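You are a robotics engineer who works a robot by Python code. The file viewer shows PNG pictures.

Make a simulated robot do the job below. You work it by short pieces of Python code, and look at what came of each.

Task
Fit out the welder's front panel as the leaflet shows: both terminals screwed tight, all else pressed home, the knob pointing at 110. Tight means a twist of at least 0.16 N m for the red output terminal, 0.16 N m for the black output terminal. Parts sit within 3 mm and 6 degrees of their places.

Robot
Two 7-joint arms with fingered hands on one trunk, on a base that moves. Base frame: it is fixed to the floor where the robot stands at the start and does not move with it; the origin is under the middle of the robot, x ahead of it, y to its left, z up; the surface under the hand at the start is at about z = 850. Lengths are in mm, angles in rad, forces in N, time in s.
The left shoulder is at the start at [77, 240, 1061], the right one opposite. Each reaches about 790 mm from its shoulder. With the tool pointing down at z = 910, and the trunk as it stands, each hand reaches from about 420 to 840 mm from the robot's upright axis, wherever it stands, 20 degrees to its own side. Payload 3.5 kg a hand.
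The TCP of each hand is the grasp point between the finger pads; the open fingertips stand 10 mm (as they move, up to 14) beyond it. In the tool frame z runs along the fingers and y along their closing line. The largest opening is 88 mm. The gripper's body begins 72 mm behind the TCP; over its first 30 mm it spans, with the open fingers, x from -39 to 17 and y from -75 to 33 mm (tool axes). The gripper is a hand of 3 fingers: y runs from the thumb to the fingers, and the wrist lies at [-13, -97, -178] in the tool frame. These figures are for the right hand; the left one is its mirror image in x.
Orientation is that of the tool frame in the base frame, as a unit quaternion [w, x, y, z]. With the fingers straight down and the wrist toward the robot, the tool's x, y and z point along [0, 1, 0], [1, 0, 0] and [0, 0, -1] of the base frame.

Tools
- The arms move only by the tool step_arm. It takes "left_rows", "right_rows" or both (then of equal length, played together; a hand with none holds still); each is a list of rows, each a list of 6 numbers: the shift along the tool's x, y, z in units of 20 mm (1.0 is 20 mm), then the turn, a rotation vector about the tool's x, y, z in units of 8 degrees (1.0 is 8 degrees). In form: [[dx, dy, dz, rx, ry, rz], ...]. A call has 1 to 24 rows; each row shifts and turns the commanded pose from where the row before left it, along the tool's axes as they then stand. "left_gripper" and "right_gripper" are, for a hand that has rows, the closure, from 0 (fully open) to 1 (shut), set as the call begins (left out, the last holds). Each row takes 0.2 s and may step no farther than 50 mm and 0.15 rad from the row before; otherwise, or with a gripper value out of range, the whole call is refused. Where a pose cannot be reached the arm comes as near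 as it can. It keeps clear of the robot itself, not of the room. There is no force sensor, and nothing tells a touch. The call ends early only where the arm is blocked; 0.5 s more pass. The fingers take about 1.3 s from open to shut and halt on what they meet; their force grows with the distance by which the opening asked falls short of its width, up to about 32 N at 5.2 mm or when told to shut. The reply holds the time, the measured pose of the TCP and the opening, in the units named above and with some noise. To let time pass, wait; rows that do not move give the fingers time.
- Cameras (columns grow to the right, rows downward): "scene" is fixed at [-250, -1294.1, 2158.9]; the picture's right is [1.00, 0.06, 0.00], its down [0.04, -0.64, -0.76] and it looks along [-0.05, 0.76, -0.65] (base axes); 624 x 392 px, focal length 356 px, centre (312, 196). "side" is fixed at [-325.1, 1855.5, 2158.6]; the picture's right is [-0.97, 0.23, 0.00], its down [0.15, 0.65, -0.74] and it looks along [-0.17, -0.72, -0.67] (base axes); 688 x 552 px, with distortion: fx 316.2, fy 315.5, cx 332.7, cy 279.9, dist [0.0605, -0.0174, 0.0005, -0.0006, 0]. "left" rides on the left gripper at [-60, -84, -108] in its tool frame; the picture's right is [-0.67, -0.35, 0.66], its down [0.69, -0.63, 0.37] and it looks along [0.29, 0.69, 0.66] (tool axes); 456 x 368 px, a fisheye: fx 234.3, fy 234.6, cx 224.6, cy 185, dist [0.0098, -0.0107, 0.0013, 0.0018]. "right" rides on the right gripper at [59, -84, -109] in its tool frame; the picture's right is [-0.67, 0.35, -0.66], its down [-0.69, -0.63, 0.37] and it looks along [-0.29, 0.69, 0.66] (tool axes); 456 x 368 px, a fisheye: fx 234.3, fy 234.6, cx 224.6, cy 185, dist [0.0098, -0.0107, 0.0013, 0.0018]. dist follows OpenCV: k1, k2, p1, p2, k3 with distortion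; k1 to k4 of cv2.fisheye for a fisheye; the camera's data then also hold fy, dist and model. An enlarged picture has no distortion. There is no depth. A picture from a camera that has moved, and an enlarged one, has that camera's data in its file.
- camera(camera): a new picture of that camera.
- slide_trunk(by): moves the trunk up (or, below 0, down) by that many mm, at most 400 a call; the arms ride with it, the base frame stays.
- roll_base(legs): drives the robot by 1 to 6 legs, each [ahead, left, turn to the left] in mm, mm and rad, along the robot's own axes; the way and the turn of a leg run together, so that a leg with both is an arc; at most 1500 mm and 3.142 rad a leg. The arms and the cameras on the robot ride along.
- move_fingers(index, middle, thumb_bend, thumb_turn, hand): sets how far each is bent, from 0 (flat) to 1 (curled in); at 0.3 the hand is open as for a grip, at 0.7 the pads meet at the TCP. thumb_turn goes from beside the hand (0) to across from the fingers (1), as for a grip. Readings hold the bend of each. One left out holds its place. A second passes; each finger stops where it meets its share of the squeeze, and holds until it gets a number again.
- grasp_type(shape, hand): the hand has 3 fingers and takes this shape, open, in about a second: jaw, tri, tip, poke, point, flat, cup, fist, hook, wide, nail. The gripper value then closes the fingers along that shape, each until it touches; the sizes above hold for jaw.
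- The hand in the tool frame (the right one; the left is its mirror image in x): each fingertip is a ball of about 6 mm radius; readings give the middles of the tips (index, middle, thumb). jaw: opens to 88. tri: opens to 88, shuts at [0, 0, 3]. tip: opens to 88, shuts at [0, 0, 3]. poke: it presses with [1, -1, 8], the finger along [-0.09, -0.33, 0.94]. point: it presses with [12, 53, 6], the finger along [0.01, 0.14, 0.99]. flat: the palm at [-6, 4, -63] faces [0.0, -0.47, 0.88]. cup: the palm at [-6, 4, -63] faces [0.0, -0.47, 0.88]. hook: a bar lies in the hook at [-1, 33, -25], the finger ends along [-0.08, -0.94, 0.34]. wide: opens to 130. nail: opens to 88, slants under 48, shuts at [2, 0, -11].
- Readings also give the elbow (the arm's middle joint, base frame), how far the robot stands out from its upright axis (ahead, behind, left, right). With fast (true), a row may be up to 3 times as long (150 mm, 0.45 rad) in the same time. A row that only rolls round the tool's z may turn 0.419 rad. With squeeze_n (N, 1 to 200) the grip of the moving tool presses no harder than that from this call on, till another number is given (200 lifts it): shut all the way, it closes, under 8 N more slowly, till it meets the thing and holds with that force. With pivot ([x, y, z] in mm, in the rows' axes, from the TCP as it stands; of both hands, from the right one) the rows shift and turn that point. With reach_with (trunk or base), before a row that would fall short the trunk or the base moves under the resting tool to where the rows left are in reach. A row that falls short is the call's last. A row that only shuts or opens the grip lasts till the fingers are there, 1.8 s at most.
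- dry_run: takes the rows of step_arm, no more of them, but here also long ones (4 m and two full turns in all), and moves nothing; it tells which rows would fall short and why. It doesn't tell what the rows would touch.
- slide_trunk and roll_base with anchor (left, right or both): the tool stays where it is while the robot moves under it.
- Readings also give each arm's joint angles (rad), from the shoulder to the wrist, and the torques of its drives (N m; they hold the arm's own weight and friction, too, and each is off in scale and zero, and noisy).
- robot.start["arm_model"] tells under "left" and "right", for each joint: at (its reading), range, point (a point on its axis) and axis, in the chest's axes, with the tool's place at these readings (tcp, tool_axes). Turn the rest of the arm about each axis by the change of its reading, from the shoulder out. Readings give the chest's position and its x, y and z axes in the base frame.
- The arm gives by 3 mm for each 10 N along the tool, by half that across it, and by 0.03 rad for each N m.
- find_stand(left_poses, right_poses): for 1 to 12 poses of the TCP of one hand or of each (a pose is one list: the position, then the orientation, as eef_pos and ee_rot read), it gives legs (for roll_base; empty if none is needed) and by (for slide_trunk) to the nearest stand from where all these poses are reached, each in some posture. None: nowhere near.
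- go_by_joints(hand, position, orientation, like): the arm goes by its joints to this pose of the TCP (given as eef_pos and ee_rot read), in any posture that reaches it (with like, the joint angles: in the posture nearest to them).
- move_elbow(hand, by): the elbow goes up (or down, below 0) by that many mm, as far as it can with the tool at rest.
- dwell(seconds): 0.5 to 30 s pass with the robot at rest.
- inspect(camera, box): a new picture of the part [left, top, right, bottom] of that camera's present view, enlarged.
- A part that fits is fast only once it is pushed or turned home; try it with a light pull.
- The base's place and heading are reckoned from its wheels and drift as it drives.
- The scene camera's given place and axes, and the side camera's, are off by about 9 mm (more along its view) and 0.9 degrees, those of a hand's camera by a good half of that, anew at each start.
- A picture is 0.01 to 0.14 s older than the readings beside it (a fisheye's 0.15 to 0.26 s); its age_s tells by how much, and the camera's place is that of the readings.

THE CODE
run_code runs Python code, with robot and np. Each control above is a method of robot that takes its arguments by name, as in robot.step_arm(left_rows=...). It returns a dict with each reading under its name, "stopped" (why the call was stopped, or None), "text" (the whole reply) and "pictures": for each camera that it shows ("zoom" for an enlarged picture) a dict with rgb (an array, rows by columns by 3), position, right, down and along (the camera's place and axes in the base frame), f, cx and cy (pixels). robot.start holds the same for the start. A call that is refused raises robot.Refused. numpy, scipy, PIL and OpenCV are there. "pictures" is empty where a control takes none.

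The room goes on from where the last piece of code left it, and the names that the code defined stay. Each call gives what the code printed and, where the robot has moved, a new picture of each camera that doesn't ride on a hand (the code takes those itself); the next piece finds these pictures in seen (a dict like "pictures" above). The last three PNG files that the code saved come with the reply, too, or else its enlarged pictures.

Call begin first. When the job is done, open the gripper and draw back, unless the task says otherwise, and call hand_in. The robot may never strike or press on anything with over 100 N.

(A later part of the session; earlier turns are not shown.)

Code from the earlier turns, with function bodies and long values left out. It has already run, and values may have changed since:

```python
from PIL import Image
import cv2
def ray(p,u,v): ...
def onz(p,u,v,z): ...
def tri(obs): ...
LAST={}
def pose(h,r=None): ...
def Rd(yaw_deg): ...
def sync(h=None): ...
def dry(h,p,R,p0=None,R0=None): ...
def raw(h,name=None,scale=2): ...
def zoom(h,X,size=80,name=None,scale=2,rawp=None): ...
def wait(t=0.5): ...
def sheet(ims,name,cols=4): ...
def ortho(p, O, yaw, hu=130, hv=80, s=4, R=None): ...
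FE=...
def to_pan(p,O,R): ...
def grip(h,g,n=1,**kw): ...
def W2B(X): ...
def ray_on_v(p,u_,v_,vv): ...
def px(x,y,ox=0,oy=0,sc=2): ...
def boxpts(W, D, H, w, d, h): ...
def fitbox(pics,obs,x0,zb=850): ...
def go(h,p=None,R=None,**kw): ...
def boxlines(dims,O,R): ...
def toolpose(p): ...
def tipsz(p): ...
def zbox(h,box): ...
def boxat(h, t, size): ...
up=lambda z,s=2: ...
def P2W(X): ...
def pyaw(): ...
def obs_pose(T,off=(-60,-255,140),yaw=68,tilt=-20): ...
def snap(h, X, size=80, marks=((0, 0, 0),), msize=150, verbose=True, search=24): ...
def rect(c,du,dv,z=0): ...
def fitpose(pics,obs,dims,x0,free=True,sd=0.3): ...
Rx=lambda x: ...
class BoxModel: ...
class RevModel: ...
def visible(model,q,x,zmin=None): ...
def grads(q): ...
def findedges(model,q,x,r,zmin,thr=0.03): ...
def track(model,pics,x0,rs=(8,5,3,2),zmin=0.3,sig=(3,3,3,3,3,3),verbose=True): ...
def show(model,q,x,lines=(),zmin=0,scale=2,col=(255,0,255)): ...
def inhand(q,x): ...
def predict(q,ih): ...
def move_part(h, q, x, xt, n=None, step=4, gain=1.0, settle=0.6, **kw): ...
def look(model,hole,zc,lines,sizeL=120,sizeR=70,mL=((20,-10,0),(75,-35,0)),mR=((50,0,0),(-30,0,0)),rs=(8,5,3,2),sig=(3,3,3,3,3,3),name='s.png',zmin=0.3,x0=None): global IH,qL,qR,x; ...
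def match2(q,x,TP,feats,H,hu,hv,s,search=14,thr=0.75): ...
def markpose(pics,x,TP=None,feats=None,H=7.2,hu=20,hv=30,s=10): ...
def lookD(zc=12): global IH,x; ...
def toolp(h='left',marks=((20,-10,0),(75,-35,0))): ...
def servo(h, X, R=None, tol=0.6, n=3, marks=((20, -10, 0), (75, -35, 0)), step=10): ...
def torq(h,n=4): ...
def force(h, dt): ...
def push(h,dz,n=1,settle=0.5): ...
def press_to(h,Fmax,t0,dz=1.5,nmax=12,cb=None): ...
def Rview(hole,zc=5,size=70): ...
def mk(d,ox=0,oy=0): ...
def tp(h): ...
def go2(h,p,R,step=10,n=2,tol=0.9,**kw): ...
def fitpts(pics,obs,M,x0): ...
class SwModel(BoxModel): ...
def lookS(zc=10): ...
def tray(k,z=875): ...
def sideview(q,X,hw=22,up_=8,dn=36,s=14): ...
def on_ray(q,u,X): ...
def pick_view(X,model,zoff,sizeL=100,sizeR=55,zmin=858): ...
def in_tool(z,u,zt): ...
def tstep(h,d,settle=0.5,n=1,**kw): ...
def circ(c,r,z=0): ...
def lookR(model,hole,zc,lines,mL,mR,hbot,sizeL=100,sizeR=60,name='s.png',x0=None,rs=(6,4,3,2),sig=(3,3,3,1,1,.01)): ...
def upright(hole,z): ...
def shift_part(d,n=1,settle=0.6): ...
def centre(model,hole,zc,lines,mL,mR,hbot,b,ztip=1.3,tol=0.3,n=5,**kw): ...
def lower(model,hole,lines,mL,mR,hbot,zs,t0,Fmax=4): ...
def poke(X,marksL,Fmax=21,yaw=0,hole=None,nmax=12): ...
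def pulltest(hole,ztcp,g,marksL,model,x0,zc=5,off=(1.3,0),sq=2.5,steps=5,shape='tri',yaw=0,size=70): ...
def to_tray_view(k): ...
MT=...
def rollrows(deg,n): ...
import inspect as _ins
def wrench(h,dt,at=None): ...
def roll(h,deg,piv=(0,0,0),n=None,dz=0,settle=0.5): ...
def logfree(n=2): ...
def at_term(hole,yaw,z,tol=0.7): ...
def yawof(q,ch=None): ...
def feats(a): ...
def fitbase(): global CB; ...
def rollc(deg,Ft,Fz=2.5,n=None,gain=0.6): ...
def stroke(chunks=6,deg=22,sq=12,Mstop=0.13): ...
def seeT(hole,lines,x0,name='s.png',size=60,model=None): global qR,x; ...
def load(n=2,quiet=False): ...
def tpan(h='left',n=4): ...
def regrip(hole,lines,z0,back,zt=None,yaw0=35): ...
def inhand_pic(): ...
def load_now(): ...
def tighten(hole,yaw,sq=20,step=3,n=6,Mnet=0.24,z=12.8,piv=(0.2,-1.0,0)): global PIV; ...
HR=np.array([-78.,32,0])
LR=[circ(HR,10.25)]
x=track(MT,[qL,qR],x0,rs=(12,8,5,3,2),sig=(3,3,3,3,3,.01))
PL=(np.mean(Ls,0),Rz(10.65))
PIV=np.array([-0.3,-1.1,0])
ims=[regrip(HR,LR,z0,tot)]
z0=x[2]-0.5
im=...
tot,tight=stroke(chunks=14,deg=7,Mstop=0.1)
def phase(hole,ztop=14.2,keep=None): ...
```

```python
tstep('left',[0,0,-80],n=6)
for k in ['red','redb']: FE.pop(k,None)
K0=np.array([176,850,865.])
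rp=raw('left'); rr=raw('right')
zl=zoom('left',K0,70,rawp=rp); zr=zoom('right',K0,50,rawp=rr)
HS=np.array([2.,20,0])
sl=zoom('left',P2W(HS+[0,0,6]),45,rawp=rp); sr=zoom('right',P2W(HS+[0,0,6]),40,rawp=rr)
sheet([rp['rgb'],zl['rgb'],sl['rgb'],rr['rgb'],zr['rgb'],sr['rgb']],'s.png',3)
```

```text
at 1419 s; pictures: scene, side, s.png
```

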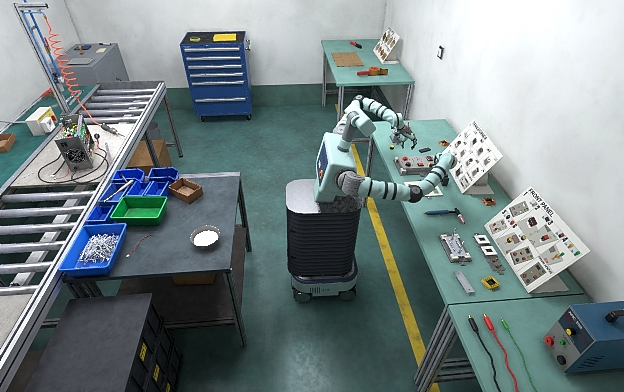

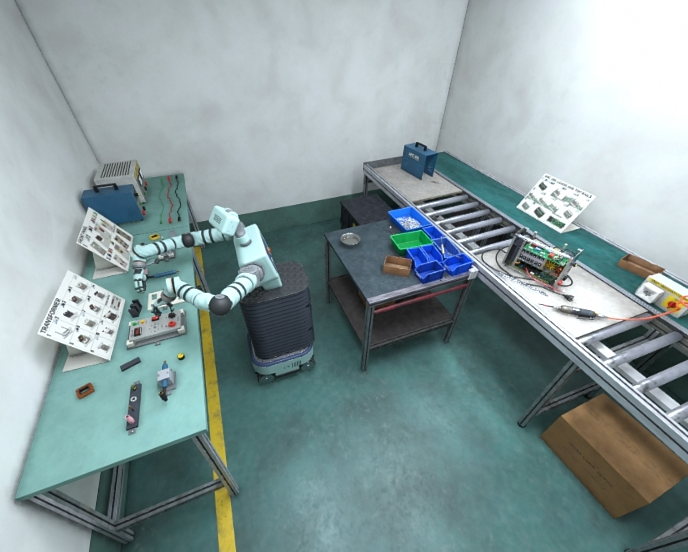

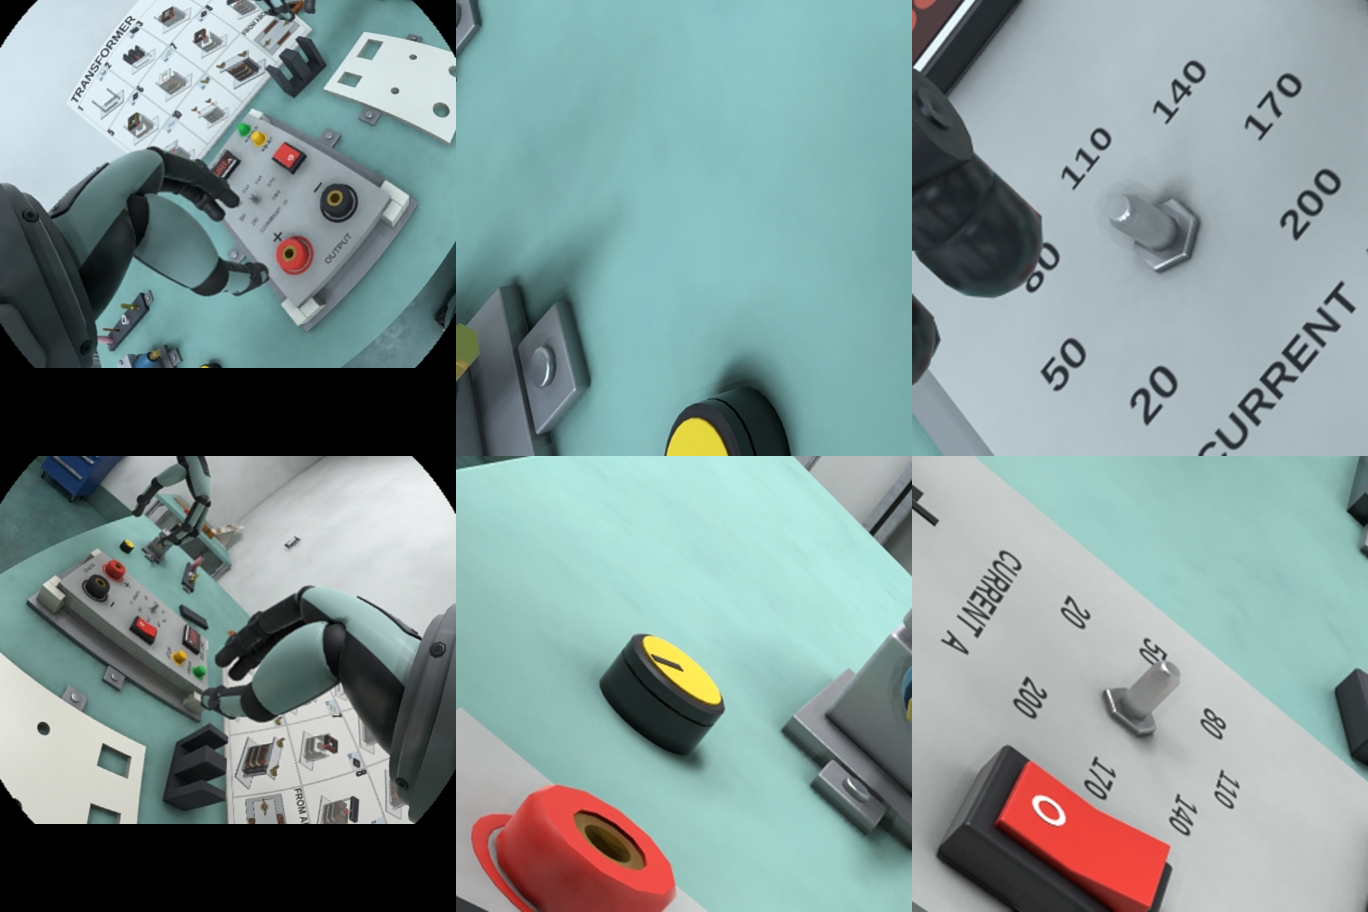

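```python
P1=np.array([190,815,975.]); R1=Rd(pyaw()+15); sync('left'); print(dry('left',P1,R1)['text'][:80])
go('left',P1,R1,step=20); wait(0.5); print(LAST['left_joint angles'],LAST['left_elbow'])
rp=raw('left'); rr=raw('right')
zl=zoom('left',K0,70,rawp=rp); zr=zoom('right',K0,40,rawp=rr)
def ycent(z):
    im=z['rgb'].astype(int); m=((im[...,0]-im[...,2])>70)&((im[...,1]-im[...,2])>60)
    cs,_=cv2.findContours(m.astype(np.uint8),cv2.RETR_EXTERNAL,cv2.CHAIN_APPROX_NONE); c=max(cs,key=cv2.contourArea); return np.array(cv2.fitEllipse(cv2.convexHull(c))[0]),c[:,0]
ul,cl=ycent(zl); ur,cr=ycent(zr); print(ul,ur); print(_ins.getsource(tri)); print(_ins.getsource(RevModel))
sheet([cv2.resize(rp['rgb'],None,fx=2,fy=2,interpolation=cv2.INTER_CUBIC),cv2.resize(zl['rgb'],None,fx=2,fy=2,interpolation=cv2.INTER_CUBIC)],'s.png',2)
```

```text
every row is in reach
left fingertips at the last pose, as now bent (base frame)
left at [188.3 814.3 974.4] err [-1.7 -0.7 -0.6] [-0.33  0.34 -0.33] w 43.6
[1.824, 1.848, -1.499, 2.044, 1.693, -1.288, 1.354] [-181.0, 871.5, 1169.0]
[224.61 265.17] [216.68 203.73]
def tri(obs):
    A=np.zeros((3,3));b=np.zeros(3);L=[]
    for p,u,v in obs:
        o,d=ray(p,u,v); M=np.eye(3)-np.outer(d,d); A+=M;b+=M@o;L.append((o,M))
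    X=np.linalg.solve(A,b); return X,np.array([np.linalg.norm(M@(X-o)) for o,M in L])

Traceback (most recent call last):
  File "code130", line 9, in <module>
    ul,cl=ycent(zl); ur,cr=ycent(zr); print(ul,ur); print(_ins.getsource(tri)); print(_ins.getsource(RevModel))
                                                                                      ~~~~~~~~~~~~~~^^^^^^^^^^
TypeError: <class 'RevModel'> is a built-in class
at 1422 s; pictures: scene, side, 3755_zoom.png, 3756_zoom.png
```

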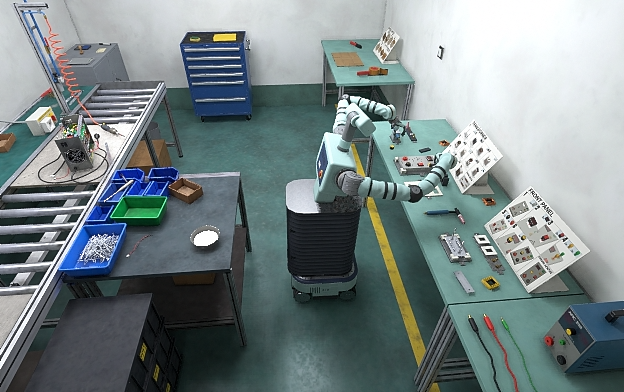

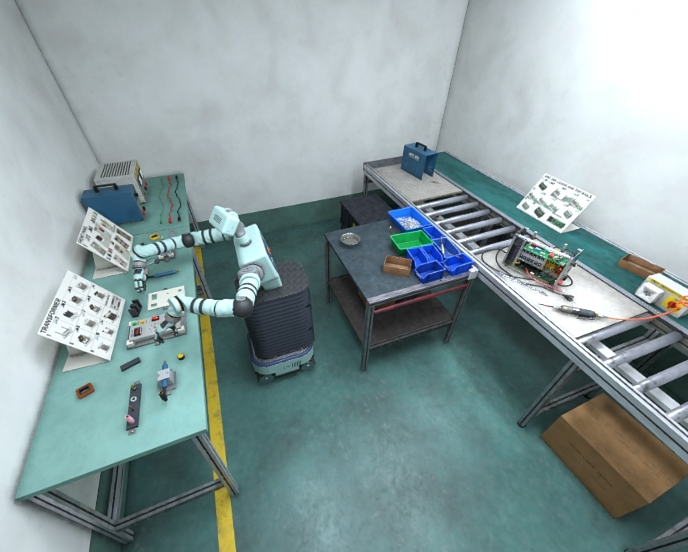

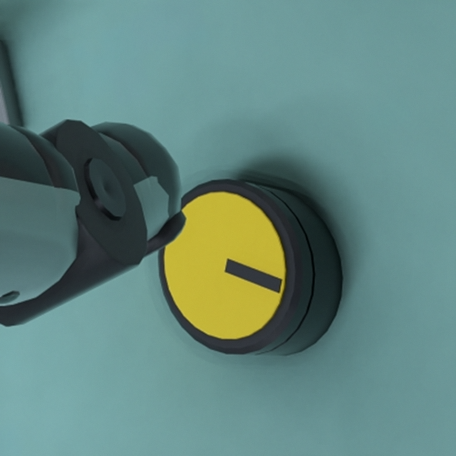

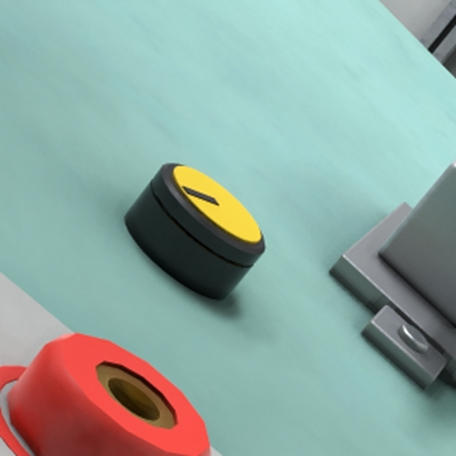

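```python
KT,e=tri([(zl,*ul),(zr,*ur)]); print(KT,e,W2B(KT))
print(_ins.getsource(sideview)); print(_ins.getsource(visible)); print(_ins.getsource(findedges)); print(type(MT),MT.__dict__ if hasattr(MT,'__dict__') else MT)
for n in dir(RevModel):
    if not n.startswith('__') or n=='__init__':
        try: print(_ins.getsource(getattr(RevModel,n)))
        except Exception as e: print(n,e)
o=ortho(zl,KT,0,hu=25,hv=25,s=16,R=PL[1]); 
for r in (11,12,13,14,15,16): cv2.circle(o,(400,400),r*16,(255,0,255),1)
Image.fromarray(o).save('s.png')
```

```text
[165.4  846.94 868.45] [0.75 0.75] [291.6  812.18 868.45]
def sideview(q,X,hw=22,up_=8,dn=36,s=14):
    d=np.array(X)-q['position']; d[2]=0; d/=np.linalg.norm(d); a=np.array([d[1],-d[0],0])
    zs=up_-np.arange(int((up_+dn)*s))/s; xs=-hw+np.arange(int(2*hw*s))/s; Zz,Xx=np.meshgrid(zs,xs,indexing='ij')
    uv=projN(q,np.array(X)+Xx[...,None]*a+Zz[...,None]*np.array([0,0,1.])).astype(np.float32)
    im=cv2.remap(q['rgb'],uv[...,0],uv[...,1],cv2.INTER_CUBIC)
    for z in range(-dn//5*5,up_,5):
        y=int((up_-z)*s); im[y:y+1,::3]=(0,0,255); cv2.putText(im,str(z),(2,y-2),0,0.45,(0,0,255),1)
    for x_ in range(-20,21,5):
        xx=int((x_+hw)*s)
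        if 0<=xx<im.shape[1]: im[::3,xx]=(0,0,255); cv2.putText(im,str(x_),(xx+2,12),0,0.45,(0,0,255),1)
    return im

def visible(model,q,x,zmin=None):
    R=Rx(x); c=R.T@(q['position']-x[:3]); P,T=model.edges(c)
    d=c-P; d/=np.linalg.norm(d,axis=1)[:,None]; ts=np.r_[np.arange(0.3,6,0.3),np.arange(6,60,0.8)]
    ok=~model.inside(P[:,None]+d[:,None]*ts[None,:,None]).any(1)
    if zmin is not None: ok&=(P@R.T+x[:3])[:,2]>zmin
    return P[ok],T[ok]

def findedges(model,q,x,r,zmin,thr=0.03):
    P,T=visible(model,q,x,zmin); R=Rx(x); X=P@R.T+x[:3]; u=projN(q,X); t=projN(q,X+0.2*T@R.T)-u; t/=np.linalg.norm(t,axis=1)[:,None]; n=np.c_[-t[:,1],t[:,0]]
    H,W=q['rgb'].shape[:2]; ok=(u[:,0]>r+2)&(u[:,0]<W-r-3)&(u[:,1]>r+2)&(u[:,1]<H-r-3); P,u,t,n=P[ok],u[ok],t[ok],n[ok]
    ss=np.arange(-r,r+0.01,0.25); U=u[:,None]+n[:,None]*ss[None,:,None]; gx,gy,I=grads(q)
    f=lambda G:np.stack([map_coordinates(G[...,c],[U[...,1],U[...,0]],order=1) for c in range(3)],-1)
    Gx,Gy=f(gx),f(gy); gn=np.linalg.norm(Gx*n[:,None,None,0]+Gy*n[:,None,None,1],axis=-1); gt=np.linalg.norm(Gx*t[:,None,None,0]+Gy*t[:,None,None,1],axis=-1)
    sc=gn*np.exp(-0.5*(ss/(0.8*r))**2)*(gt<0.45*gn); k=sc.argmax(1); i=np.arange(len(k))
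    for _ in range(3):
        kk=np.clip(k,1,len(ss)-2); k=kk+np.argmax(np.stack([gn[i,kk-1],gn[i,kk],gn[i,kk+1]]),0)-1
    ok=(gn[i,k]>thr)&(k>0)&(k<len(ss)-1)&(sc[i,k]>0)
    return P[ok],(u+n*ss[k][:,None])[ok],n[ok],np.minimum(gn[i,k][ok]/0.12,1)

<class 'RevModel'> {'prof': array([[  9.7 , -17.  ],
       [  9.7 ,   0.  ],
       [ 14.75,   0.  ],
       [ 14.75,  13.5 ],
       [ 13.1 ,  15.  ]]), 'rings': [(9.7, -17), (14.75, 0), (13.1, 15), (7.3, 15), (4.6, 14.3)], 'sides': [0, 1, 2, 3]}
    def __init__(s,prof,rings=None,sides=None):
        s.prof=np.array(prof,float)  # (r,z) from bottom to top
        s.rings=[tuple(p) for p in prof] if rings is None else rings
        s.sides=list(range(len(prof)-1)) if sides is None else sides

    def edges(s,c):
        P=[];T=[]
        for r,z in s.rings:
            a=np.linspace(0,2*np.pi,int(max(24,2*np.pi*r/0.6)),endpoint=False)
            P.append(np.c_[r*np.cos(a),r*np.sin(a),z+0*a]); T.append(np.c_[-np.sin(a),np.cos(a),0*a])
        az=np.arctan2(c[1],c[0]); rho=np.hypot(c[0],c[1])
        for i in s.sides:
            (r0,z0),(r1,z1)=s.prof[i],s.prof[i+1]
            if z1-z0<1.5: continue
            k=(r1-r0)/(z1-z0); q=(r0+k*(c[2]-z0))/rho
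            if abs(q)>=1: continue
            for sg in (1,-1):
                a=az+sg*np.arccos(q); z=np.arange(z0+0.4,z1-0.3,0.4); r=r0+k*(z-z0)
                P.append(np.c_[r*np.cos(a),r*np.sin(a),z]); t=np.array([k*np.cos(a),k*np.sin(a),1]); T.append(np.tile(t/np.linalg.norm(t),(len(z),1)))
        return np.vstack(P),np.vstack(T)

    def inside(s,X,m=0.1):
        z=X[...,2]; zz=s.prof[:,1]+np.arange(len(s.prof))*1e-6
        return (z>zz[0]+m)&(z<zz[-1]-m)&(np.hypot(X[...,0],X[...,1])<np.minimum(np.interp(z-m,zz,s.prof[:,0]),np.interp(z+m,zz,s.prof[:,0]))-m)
at 1422 s; pictures: s.png
```

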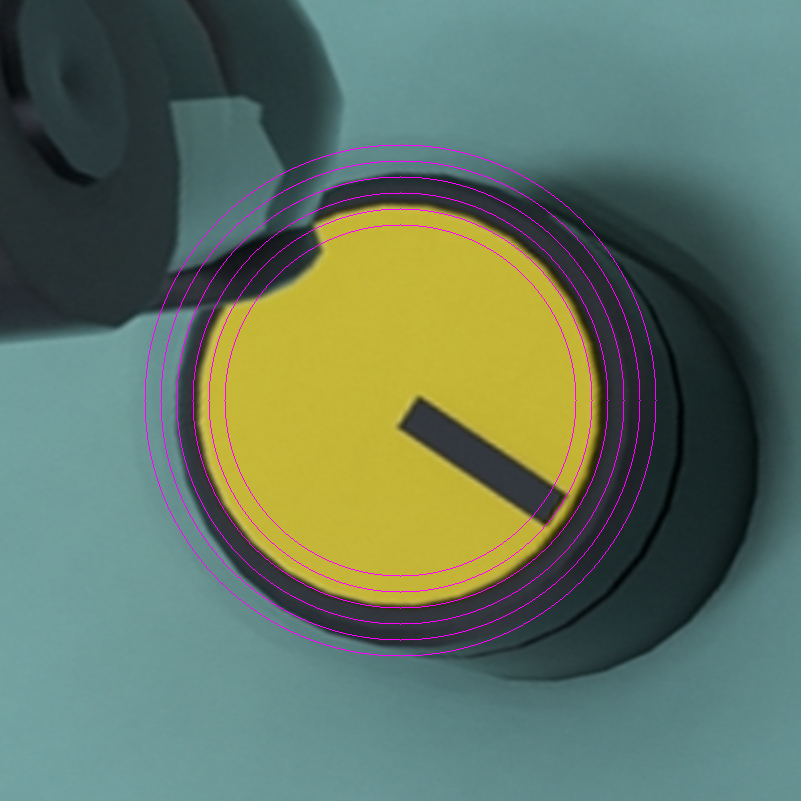

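```python
sv=sideview(zr,KT,hw=22,up_=8,dn=30,s=16)
o1=ortho(rp,KT*[1,1,0]+[0,0,850],0,hu=130,hv=130,s=3,R=PL[1])
for r in (50,100): cv2.circle(o1,(390,390),r*3,(255,0,255),1)
zj=zoom('right',KT+PL[1]@[60,70,20],110,rawp=rr)
sheet([sv,o1],'s.png',2); Image.fromarray(cv2.resize(zj['rgb'],None,fx=2,fy=2,interpolation=cv2.INTER_CUBIC)).save('a.png')
sync('left')
for yaw in (-60,-80,-100,-115):
    print(yaw,dry('left',KT+[0,0,-3],Rd(pyaw()+yaw))['text'][:110].replace('\n',' | '))
for yaw in (10,25,45,60):
    print(yaw,dry('left',P2W(HS+[0,0,20]),Rd(pyaw()+yaw))['text'][:110].replace('\n',' | '))
```

```text
-60 every row is in reach | left fingertips at the last pose, as now bent (base frame): [[179.0, 822.0, 863.0], [191
-80 every row is in reach | left fingertips at the last pose, as now bent (base frame): [[169.0, 819.0, 863.0], [184
-100 every row is in reach | left fingertips at the last pose, as now bent (base frame): [[159.0, 820.0, 863.0], [175
-115 left hand would fall short: row 12 (row 12: joint 5 at its end (1 is at the shoulder); short by 3.0 mm and 0.0
10 every row is in reach | left fingertips at the last pose, as now bent (base frame): [[343.0, 666.0, 907.0], [337
25 every row is in reach | left fingertips at the last pose, as now bent (base frame): [[341.0, 674.0, 907.0], [331
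45 every row is in reach | left fingertips at the last pose, as now bent (base frame): [[336.0, 683.0, 907.0], [323
60 every row is in reach | left fingertips at the last pose, as now bent (base frame): [[330.0, 688.0, 907.0], [315
at 1422 s; pictures: scene, side, s.png, a.png
```

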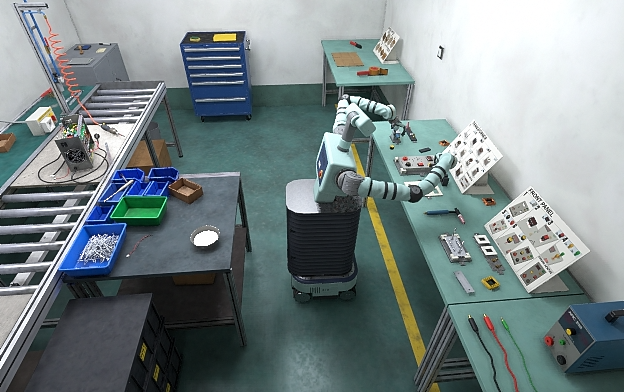

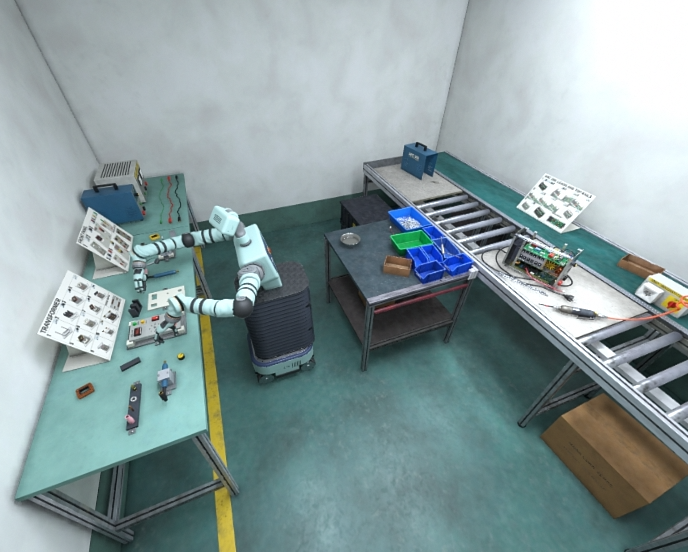

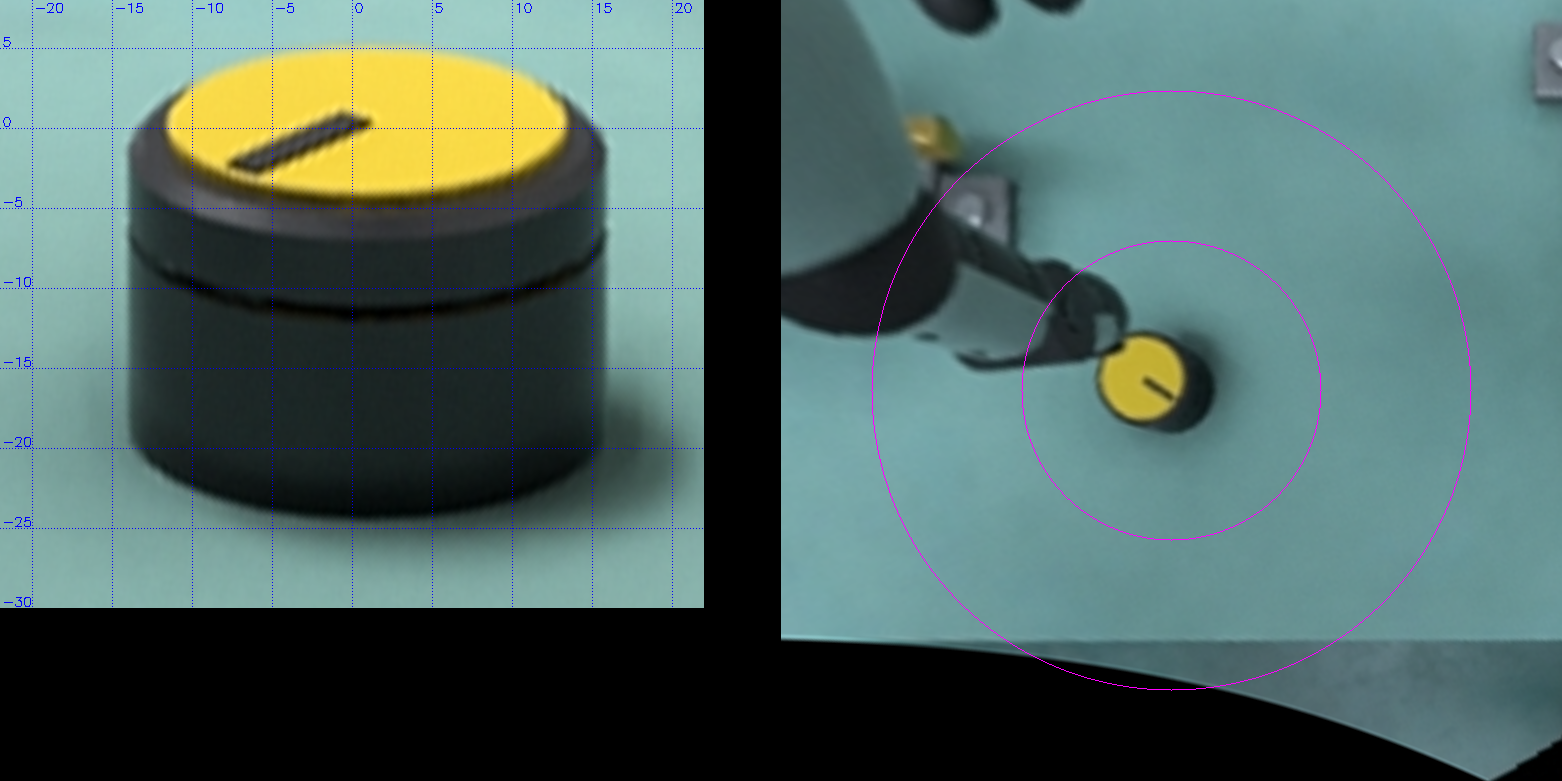

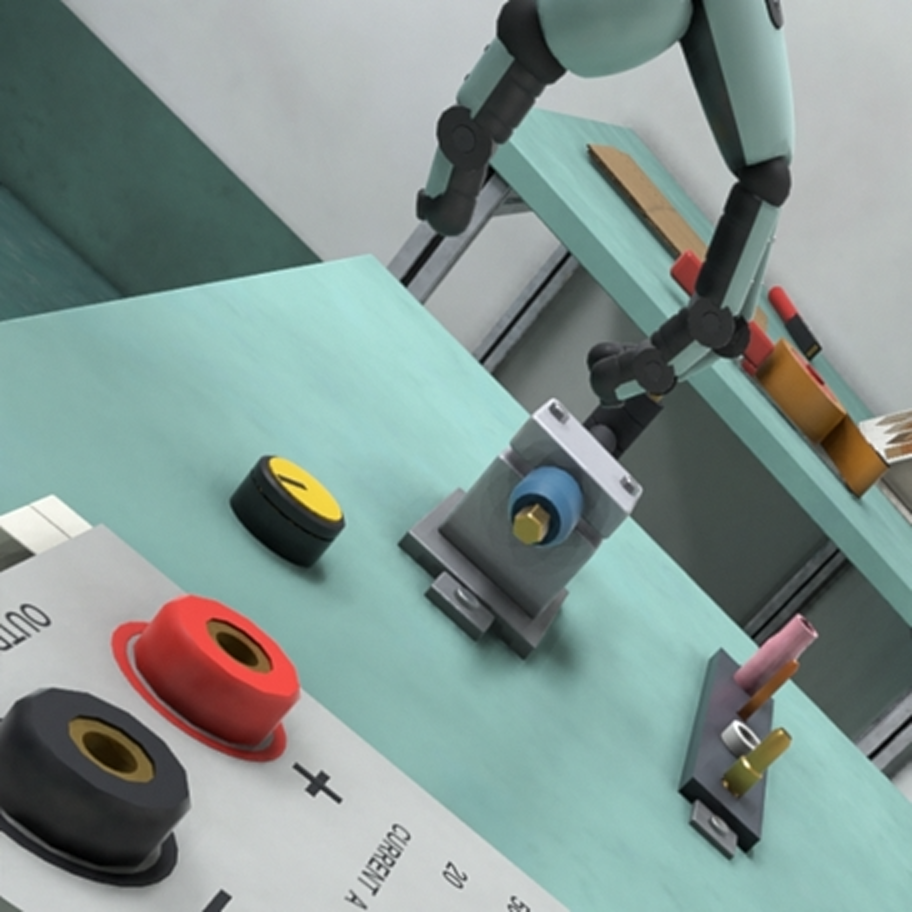

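```python
MK=RevModel([(15,0),(15,17.3),(13.5,18.7),(12.5,18.7),(12.5,19)],rings=[(15,0),(15,17.3),(12.5,19)],sides=[0])
Rk=Rd(pyaw()-92)
go('left',KT+[0,0,125],R1,quiet=True); go('left',KT+[0,0,125],Rk,grip=0.45); print(LAST['left_joint angles'],LAST['left_elbow'])
go2('left',KT+[0,0,45],Rk); print(LAST['left_joint angles'],LAST['left_elbow'])
zl,zr=pick_view(KT,MK,19,sizeL=130,sizeR=110,zmin=850)
```

```text
left at [166.9 845.9 992.4] err [ 1.5  -1.04 -1.05] [ 0.49 -0.42  7.35] w 46.7
[0.962, 1.339, -0.098, 1.274, 2.864, -2.442, -0.239] [-97.7, 868.1, 1042.1]
left off by [ 1.17 -0.09 -0.38]
[0.84, 1.23, -0.084, 1.26, 2.759, -2.419, -0.454] [-100.1, 864.9, 1005.3]
at 1431 s; pictures: scene, side, s.png
```

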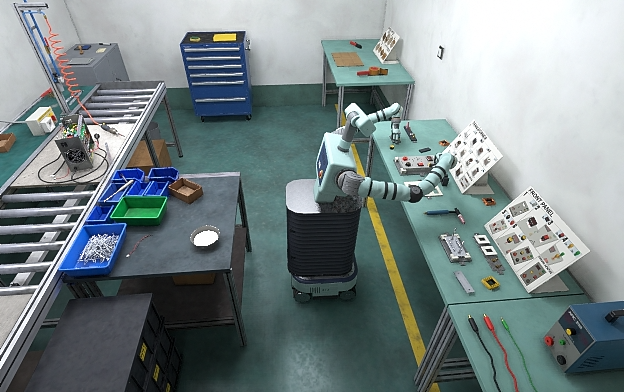

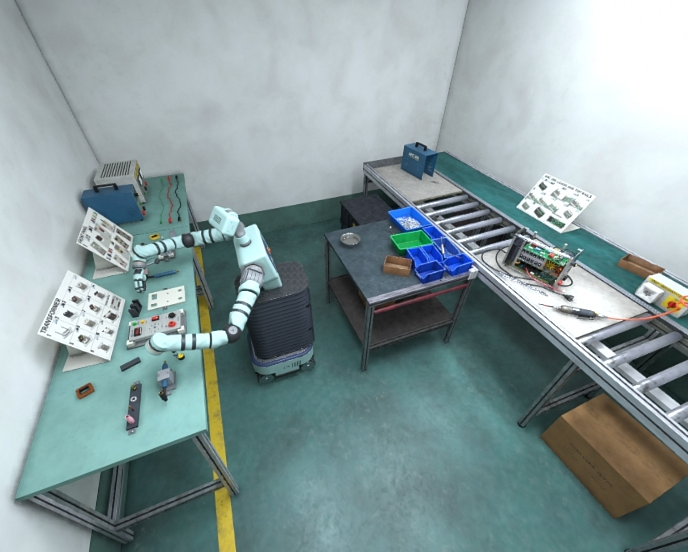

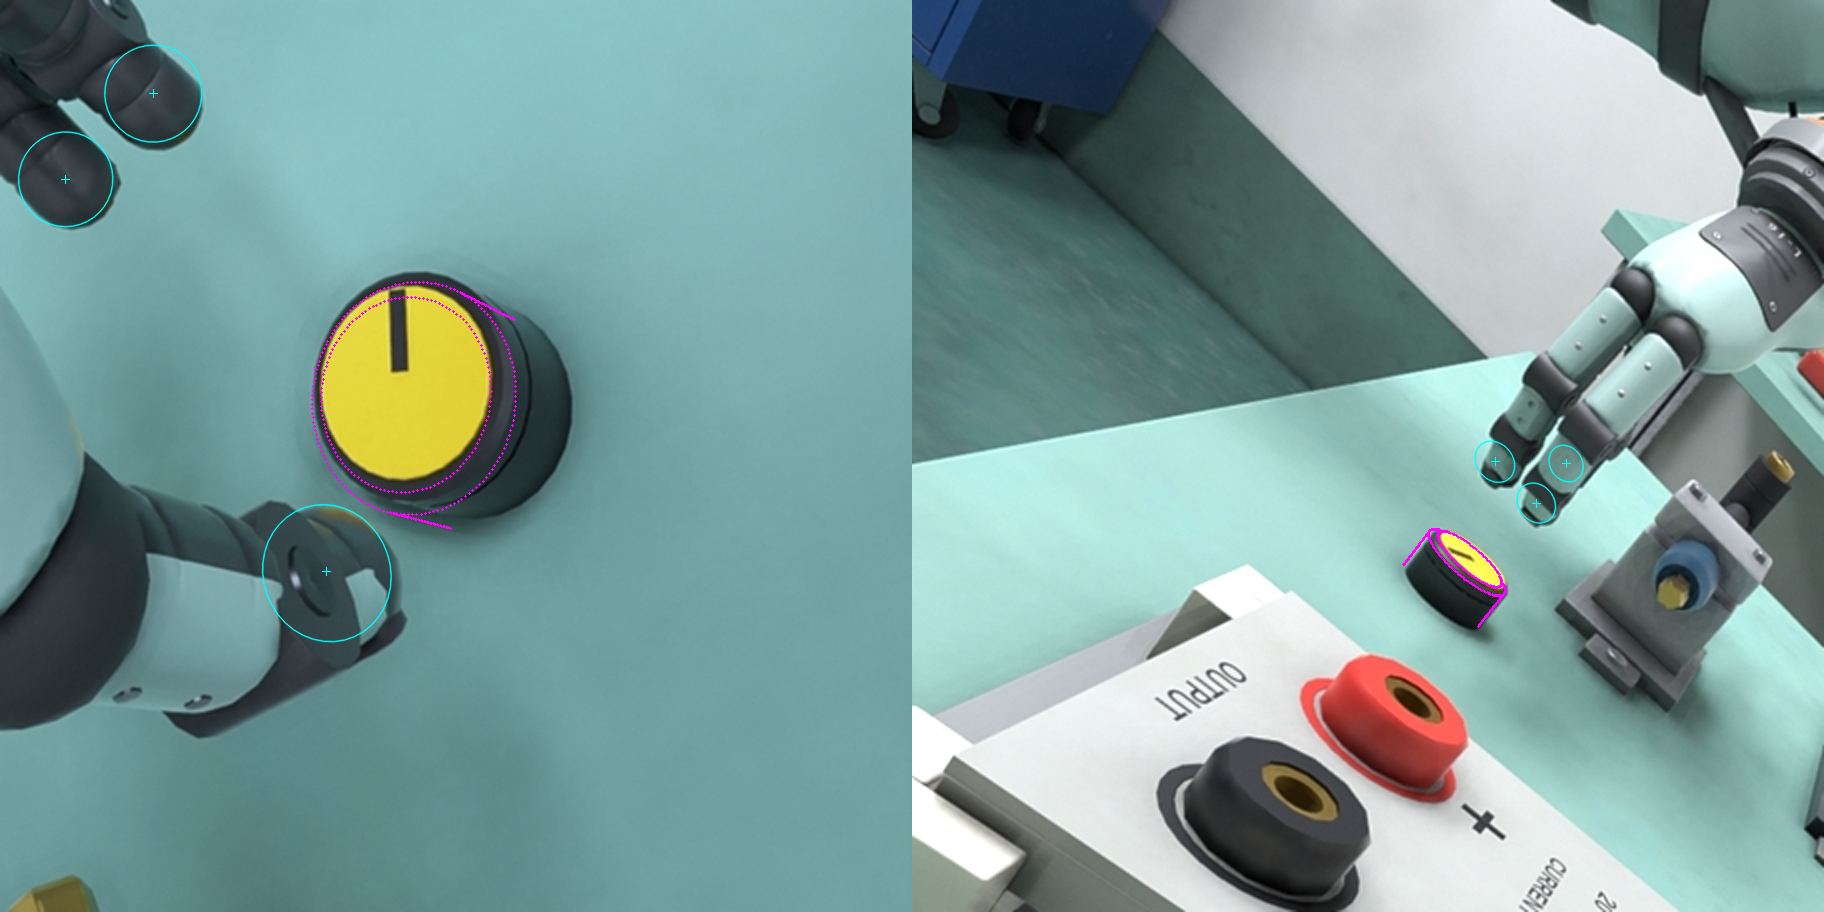

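```python
ul,cl=ycent(zl); KT2=onz(zl,*ul,868.8) if False else None
o,d=ray(zl,*ul); KT2=o+d*(868.8-o[2])/d[2]; print(KT2)
G=KT2+[0,0,-4]-Rk@[0,-1,0]; sync('left'); print(dry('left',G,Rk)['text'][:100])
go2('left',G+[0,0,18],Rk,step=8); 
zl=zoom('left',KT2,130); ul,cl=ycent(zl); o,d=ray(zl,*ul); KT3=o+d*(868.8-o[2])/d[2]; print(KT3)
G=(KT2+KT3)/2+[0,0,-4]-Rk@[0,-1,0]
go2('left',G,Rk,step=6); print(LAST['left_joint angles'],LAST['left_elbow'])
zl,zr=pick_view(KT3,MK,19,sizeL=130,sizeR=110,zmin=850)
ul,cl=ycent(zl); t,R=toolpose(zl); print(t, in_tool(zl,ul,t[2]-868.8))
```

```text
[164.3  846.17 868.8 ]
every row is in reach
left fingertips at the last pose, as now bent (base frame): [[162.0, 814.0, 86
left off by [ 0.41  0.45 -0.12]
[164.35 846.08 868.8 ]
left off by [0.04 0.76 0.84]
[0.75, 1.145, -0.03, 1.264, 2.63, -2.37, -0.545] [-103.3, 854.5, 972.2]
[164.64 845.68 866.77] [ 0.57  1.1  -2.03]
at 1436 s; pictures: scene, side, s.png
```

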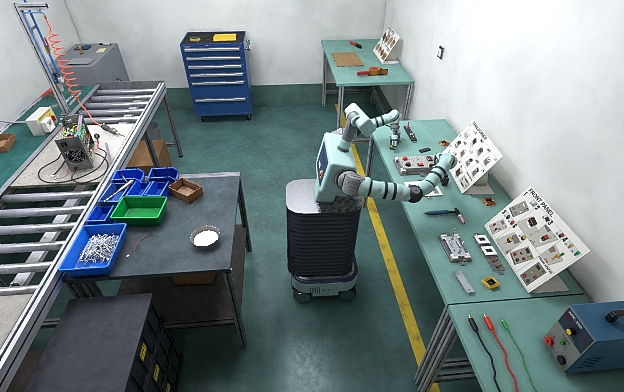

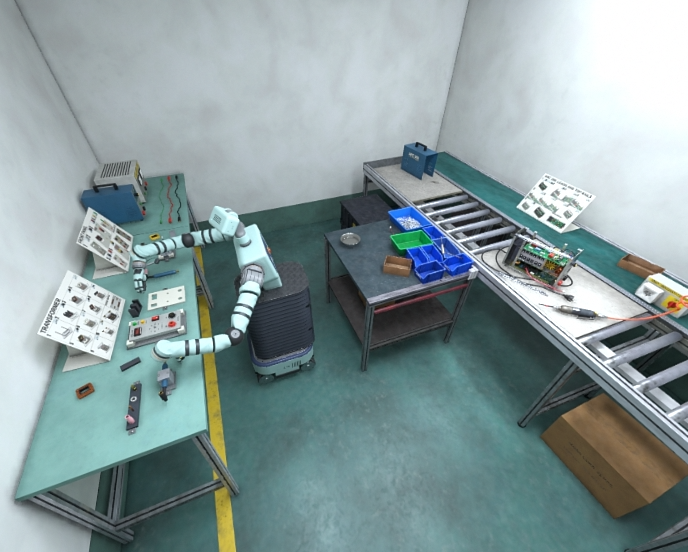

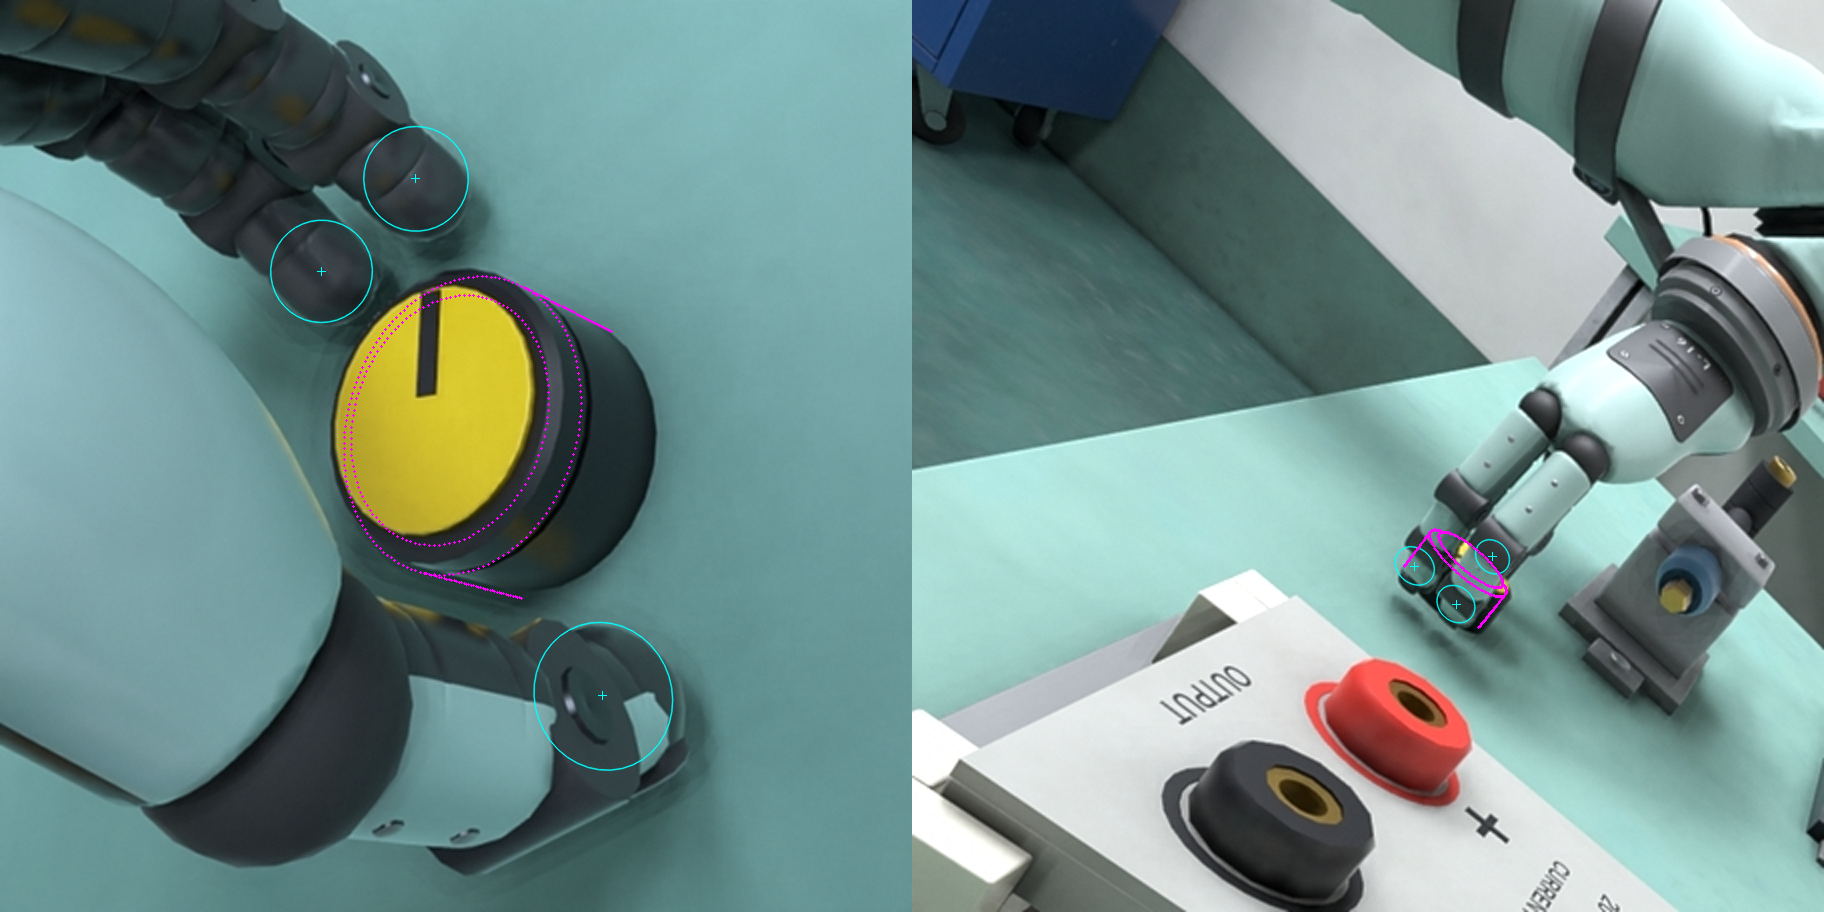

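```python
def knob_in_tool(zt0,size=120,verbose=True):
    rp=raw('left'); t,R=toolpose(rp); z=zoom('left',t+R@[0,-1,zt0+6],size,rawp=rp); t,R=toolpose(z)
    Rf=R@np.diag([1,-1,-1]); q=to_pan(z,t,Rf)   # frame: x=tool x, y=-tool y, z=-tool z
    u,c=ycent(z); c0=in_tool(z,u,zt0)
    xx=track(MK,[q],np.r_[c0[0],-c0[1],-zt0-19,0,0,0],rs=(8,5,3,2),zmin=-100,sig=(3,3,3,.5,.5,.01),verbose=verbose)
    top=xx[:3]+Rx(xx)@[0,0,19]
    return top*[1,-1,-1],xx,q
top,xx,q=knob_in_tool(-3); print(top,xx[3:])
im0=show(MK,q,xx,zmin=-100)
tstep('left',[top[0]-(-0.2),top[1]-(-1),np.clip(top[2]+4.3,-1,1.8)],n=1)
top,xx,q=knob_in_tool(-4); print(top,xx[3:],pose('left')[0])
sheet([im0,show(MK,q,xx,zmin=-100)],'s.png',2)
```

```text
pts [416] med px 0.29
[ 0.7   1.42 -2.69] [-0.35 -0.77 -0.  ]
pts [427] med px 0.3
[-0.3  -1.37 -4.44] [-0.24 -0.73 -0.  ] [166.7 842.8 864.4]
at 1437 s; pictures: scene, side, s.png
```

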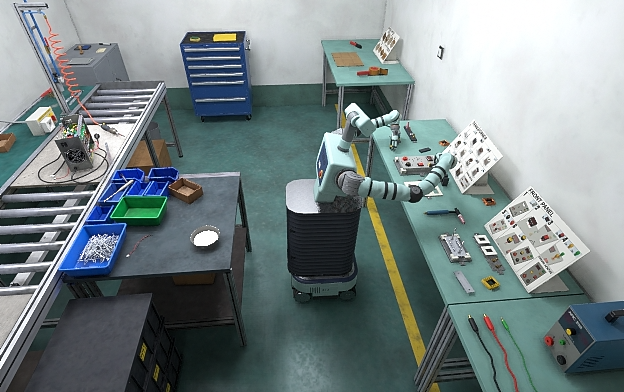

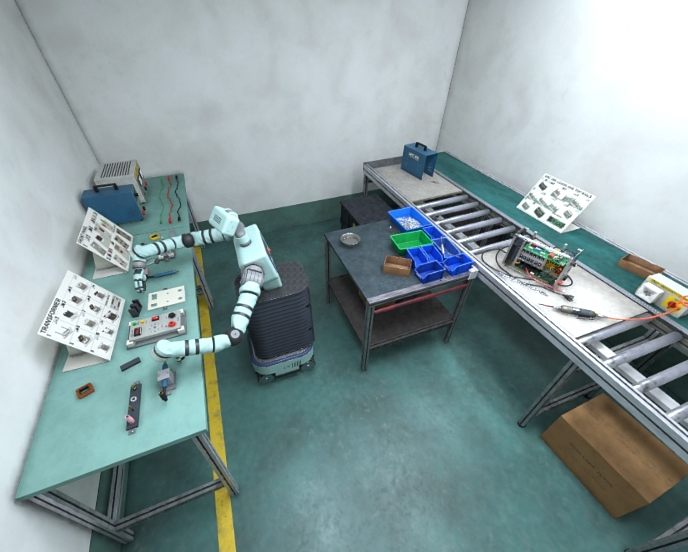

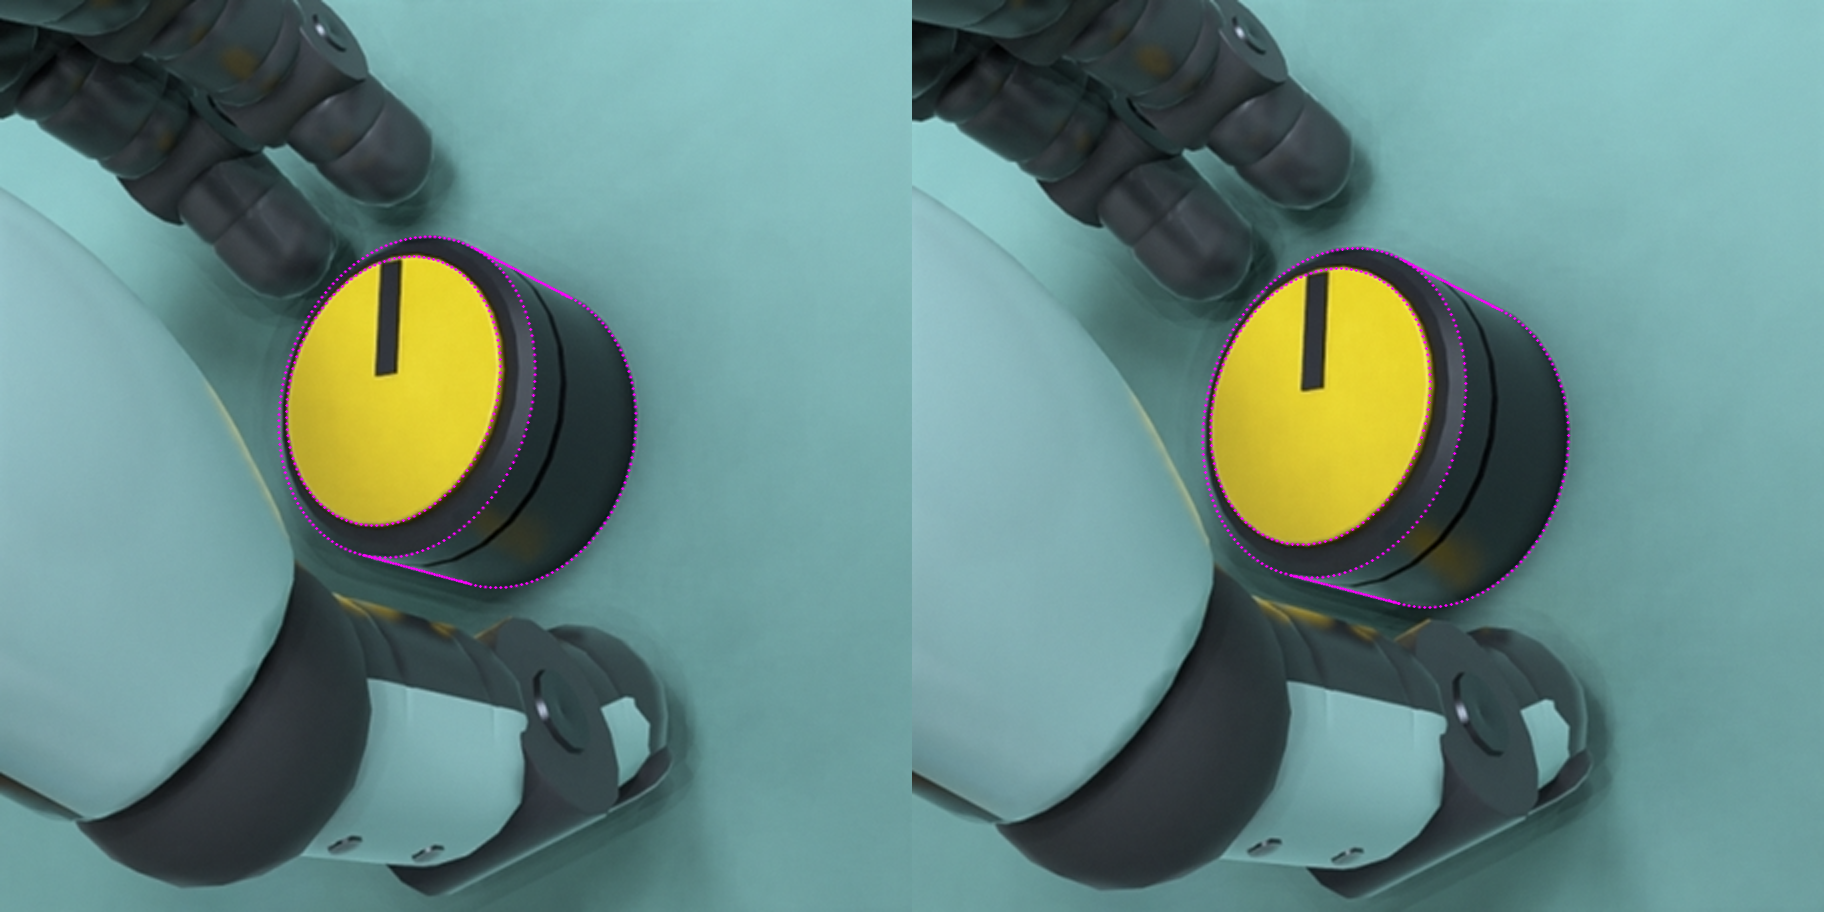

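```python
grip('left',1.0,squeeze_n=12); wait(0.5); print(LAST['left_width'],LAST['left_fingertips'])
tstep('left',[0,0,-20],n=4); top,xx,q=knob_in_tool(-4.4); print(top,xx[3:],LAST['left_width'])
im0=show(MK,q,xx,zmin=-100)
tstep('left',[0,0,-85],n=6); print(LAST['left_joint angles'],LAST['left_elbow'])
top,xx,q=knob_in_tool(-4.4); print(top,xx[3:],LAST['left_width'])
sheet([im0,show(MK,q,xx,zmin=-100)],'s.png',2)
print(dry('left',P2W(HS+[0,0,85]),Rd(pyaw()-40))['text'][:300])
print(dry('left',P2W(HS+[0,0,85]),Rd(pyaw()+32))['text'][:300])
```

```text
23.3 [[-8.2, 17.6, 3.3], [8.0, 16.9, 2.9], [-0.3, -19.6, 1.4]]
pts [363] med px 0.54
[-0.5   1.55 -3.45] [ 0.88 -0.85  0.  ] 23.6
[0.93, 1.311, -0.143, 1.264, 2.864, -2.442, -0.375] [-98.8, 867.6, 1031.5]
pts [365] med px 0.37
[-0.9   0.79 -4.65] [ 0.87 -0.82  0.  ] 24.1
every row is in reach
left fingertips at the last pose, as now bent (base frame): [[322.0, 647.0, 973.0], [329.0, 660.0, 973.0], [294.0, 671.0, 974.0]]
every row is in reach
left fingertips at the last pose, as now bent (base frame): [[327.0, 668.0, 974.0], [317.0, 679.0, 974.0], [296.0, 649.0, 975.0]]
at 1443 s; pictures: scene, side, s.png
```

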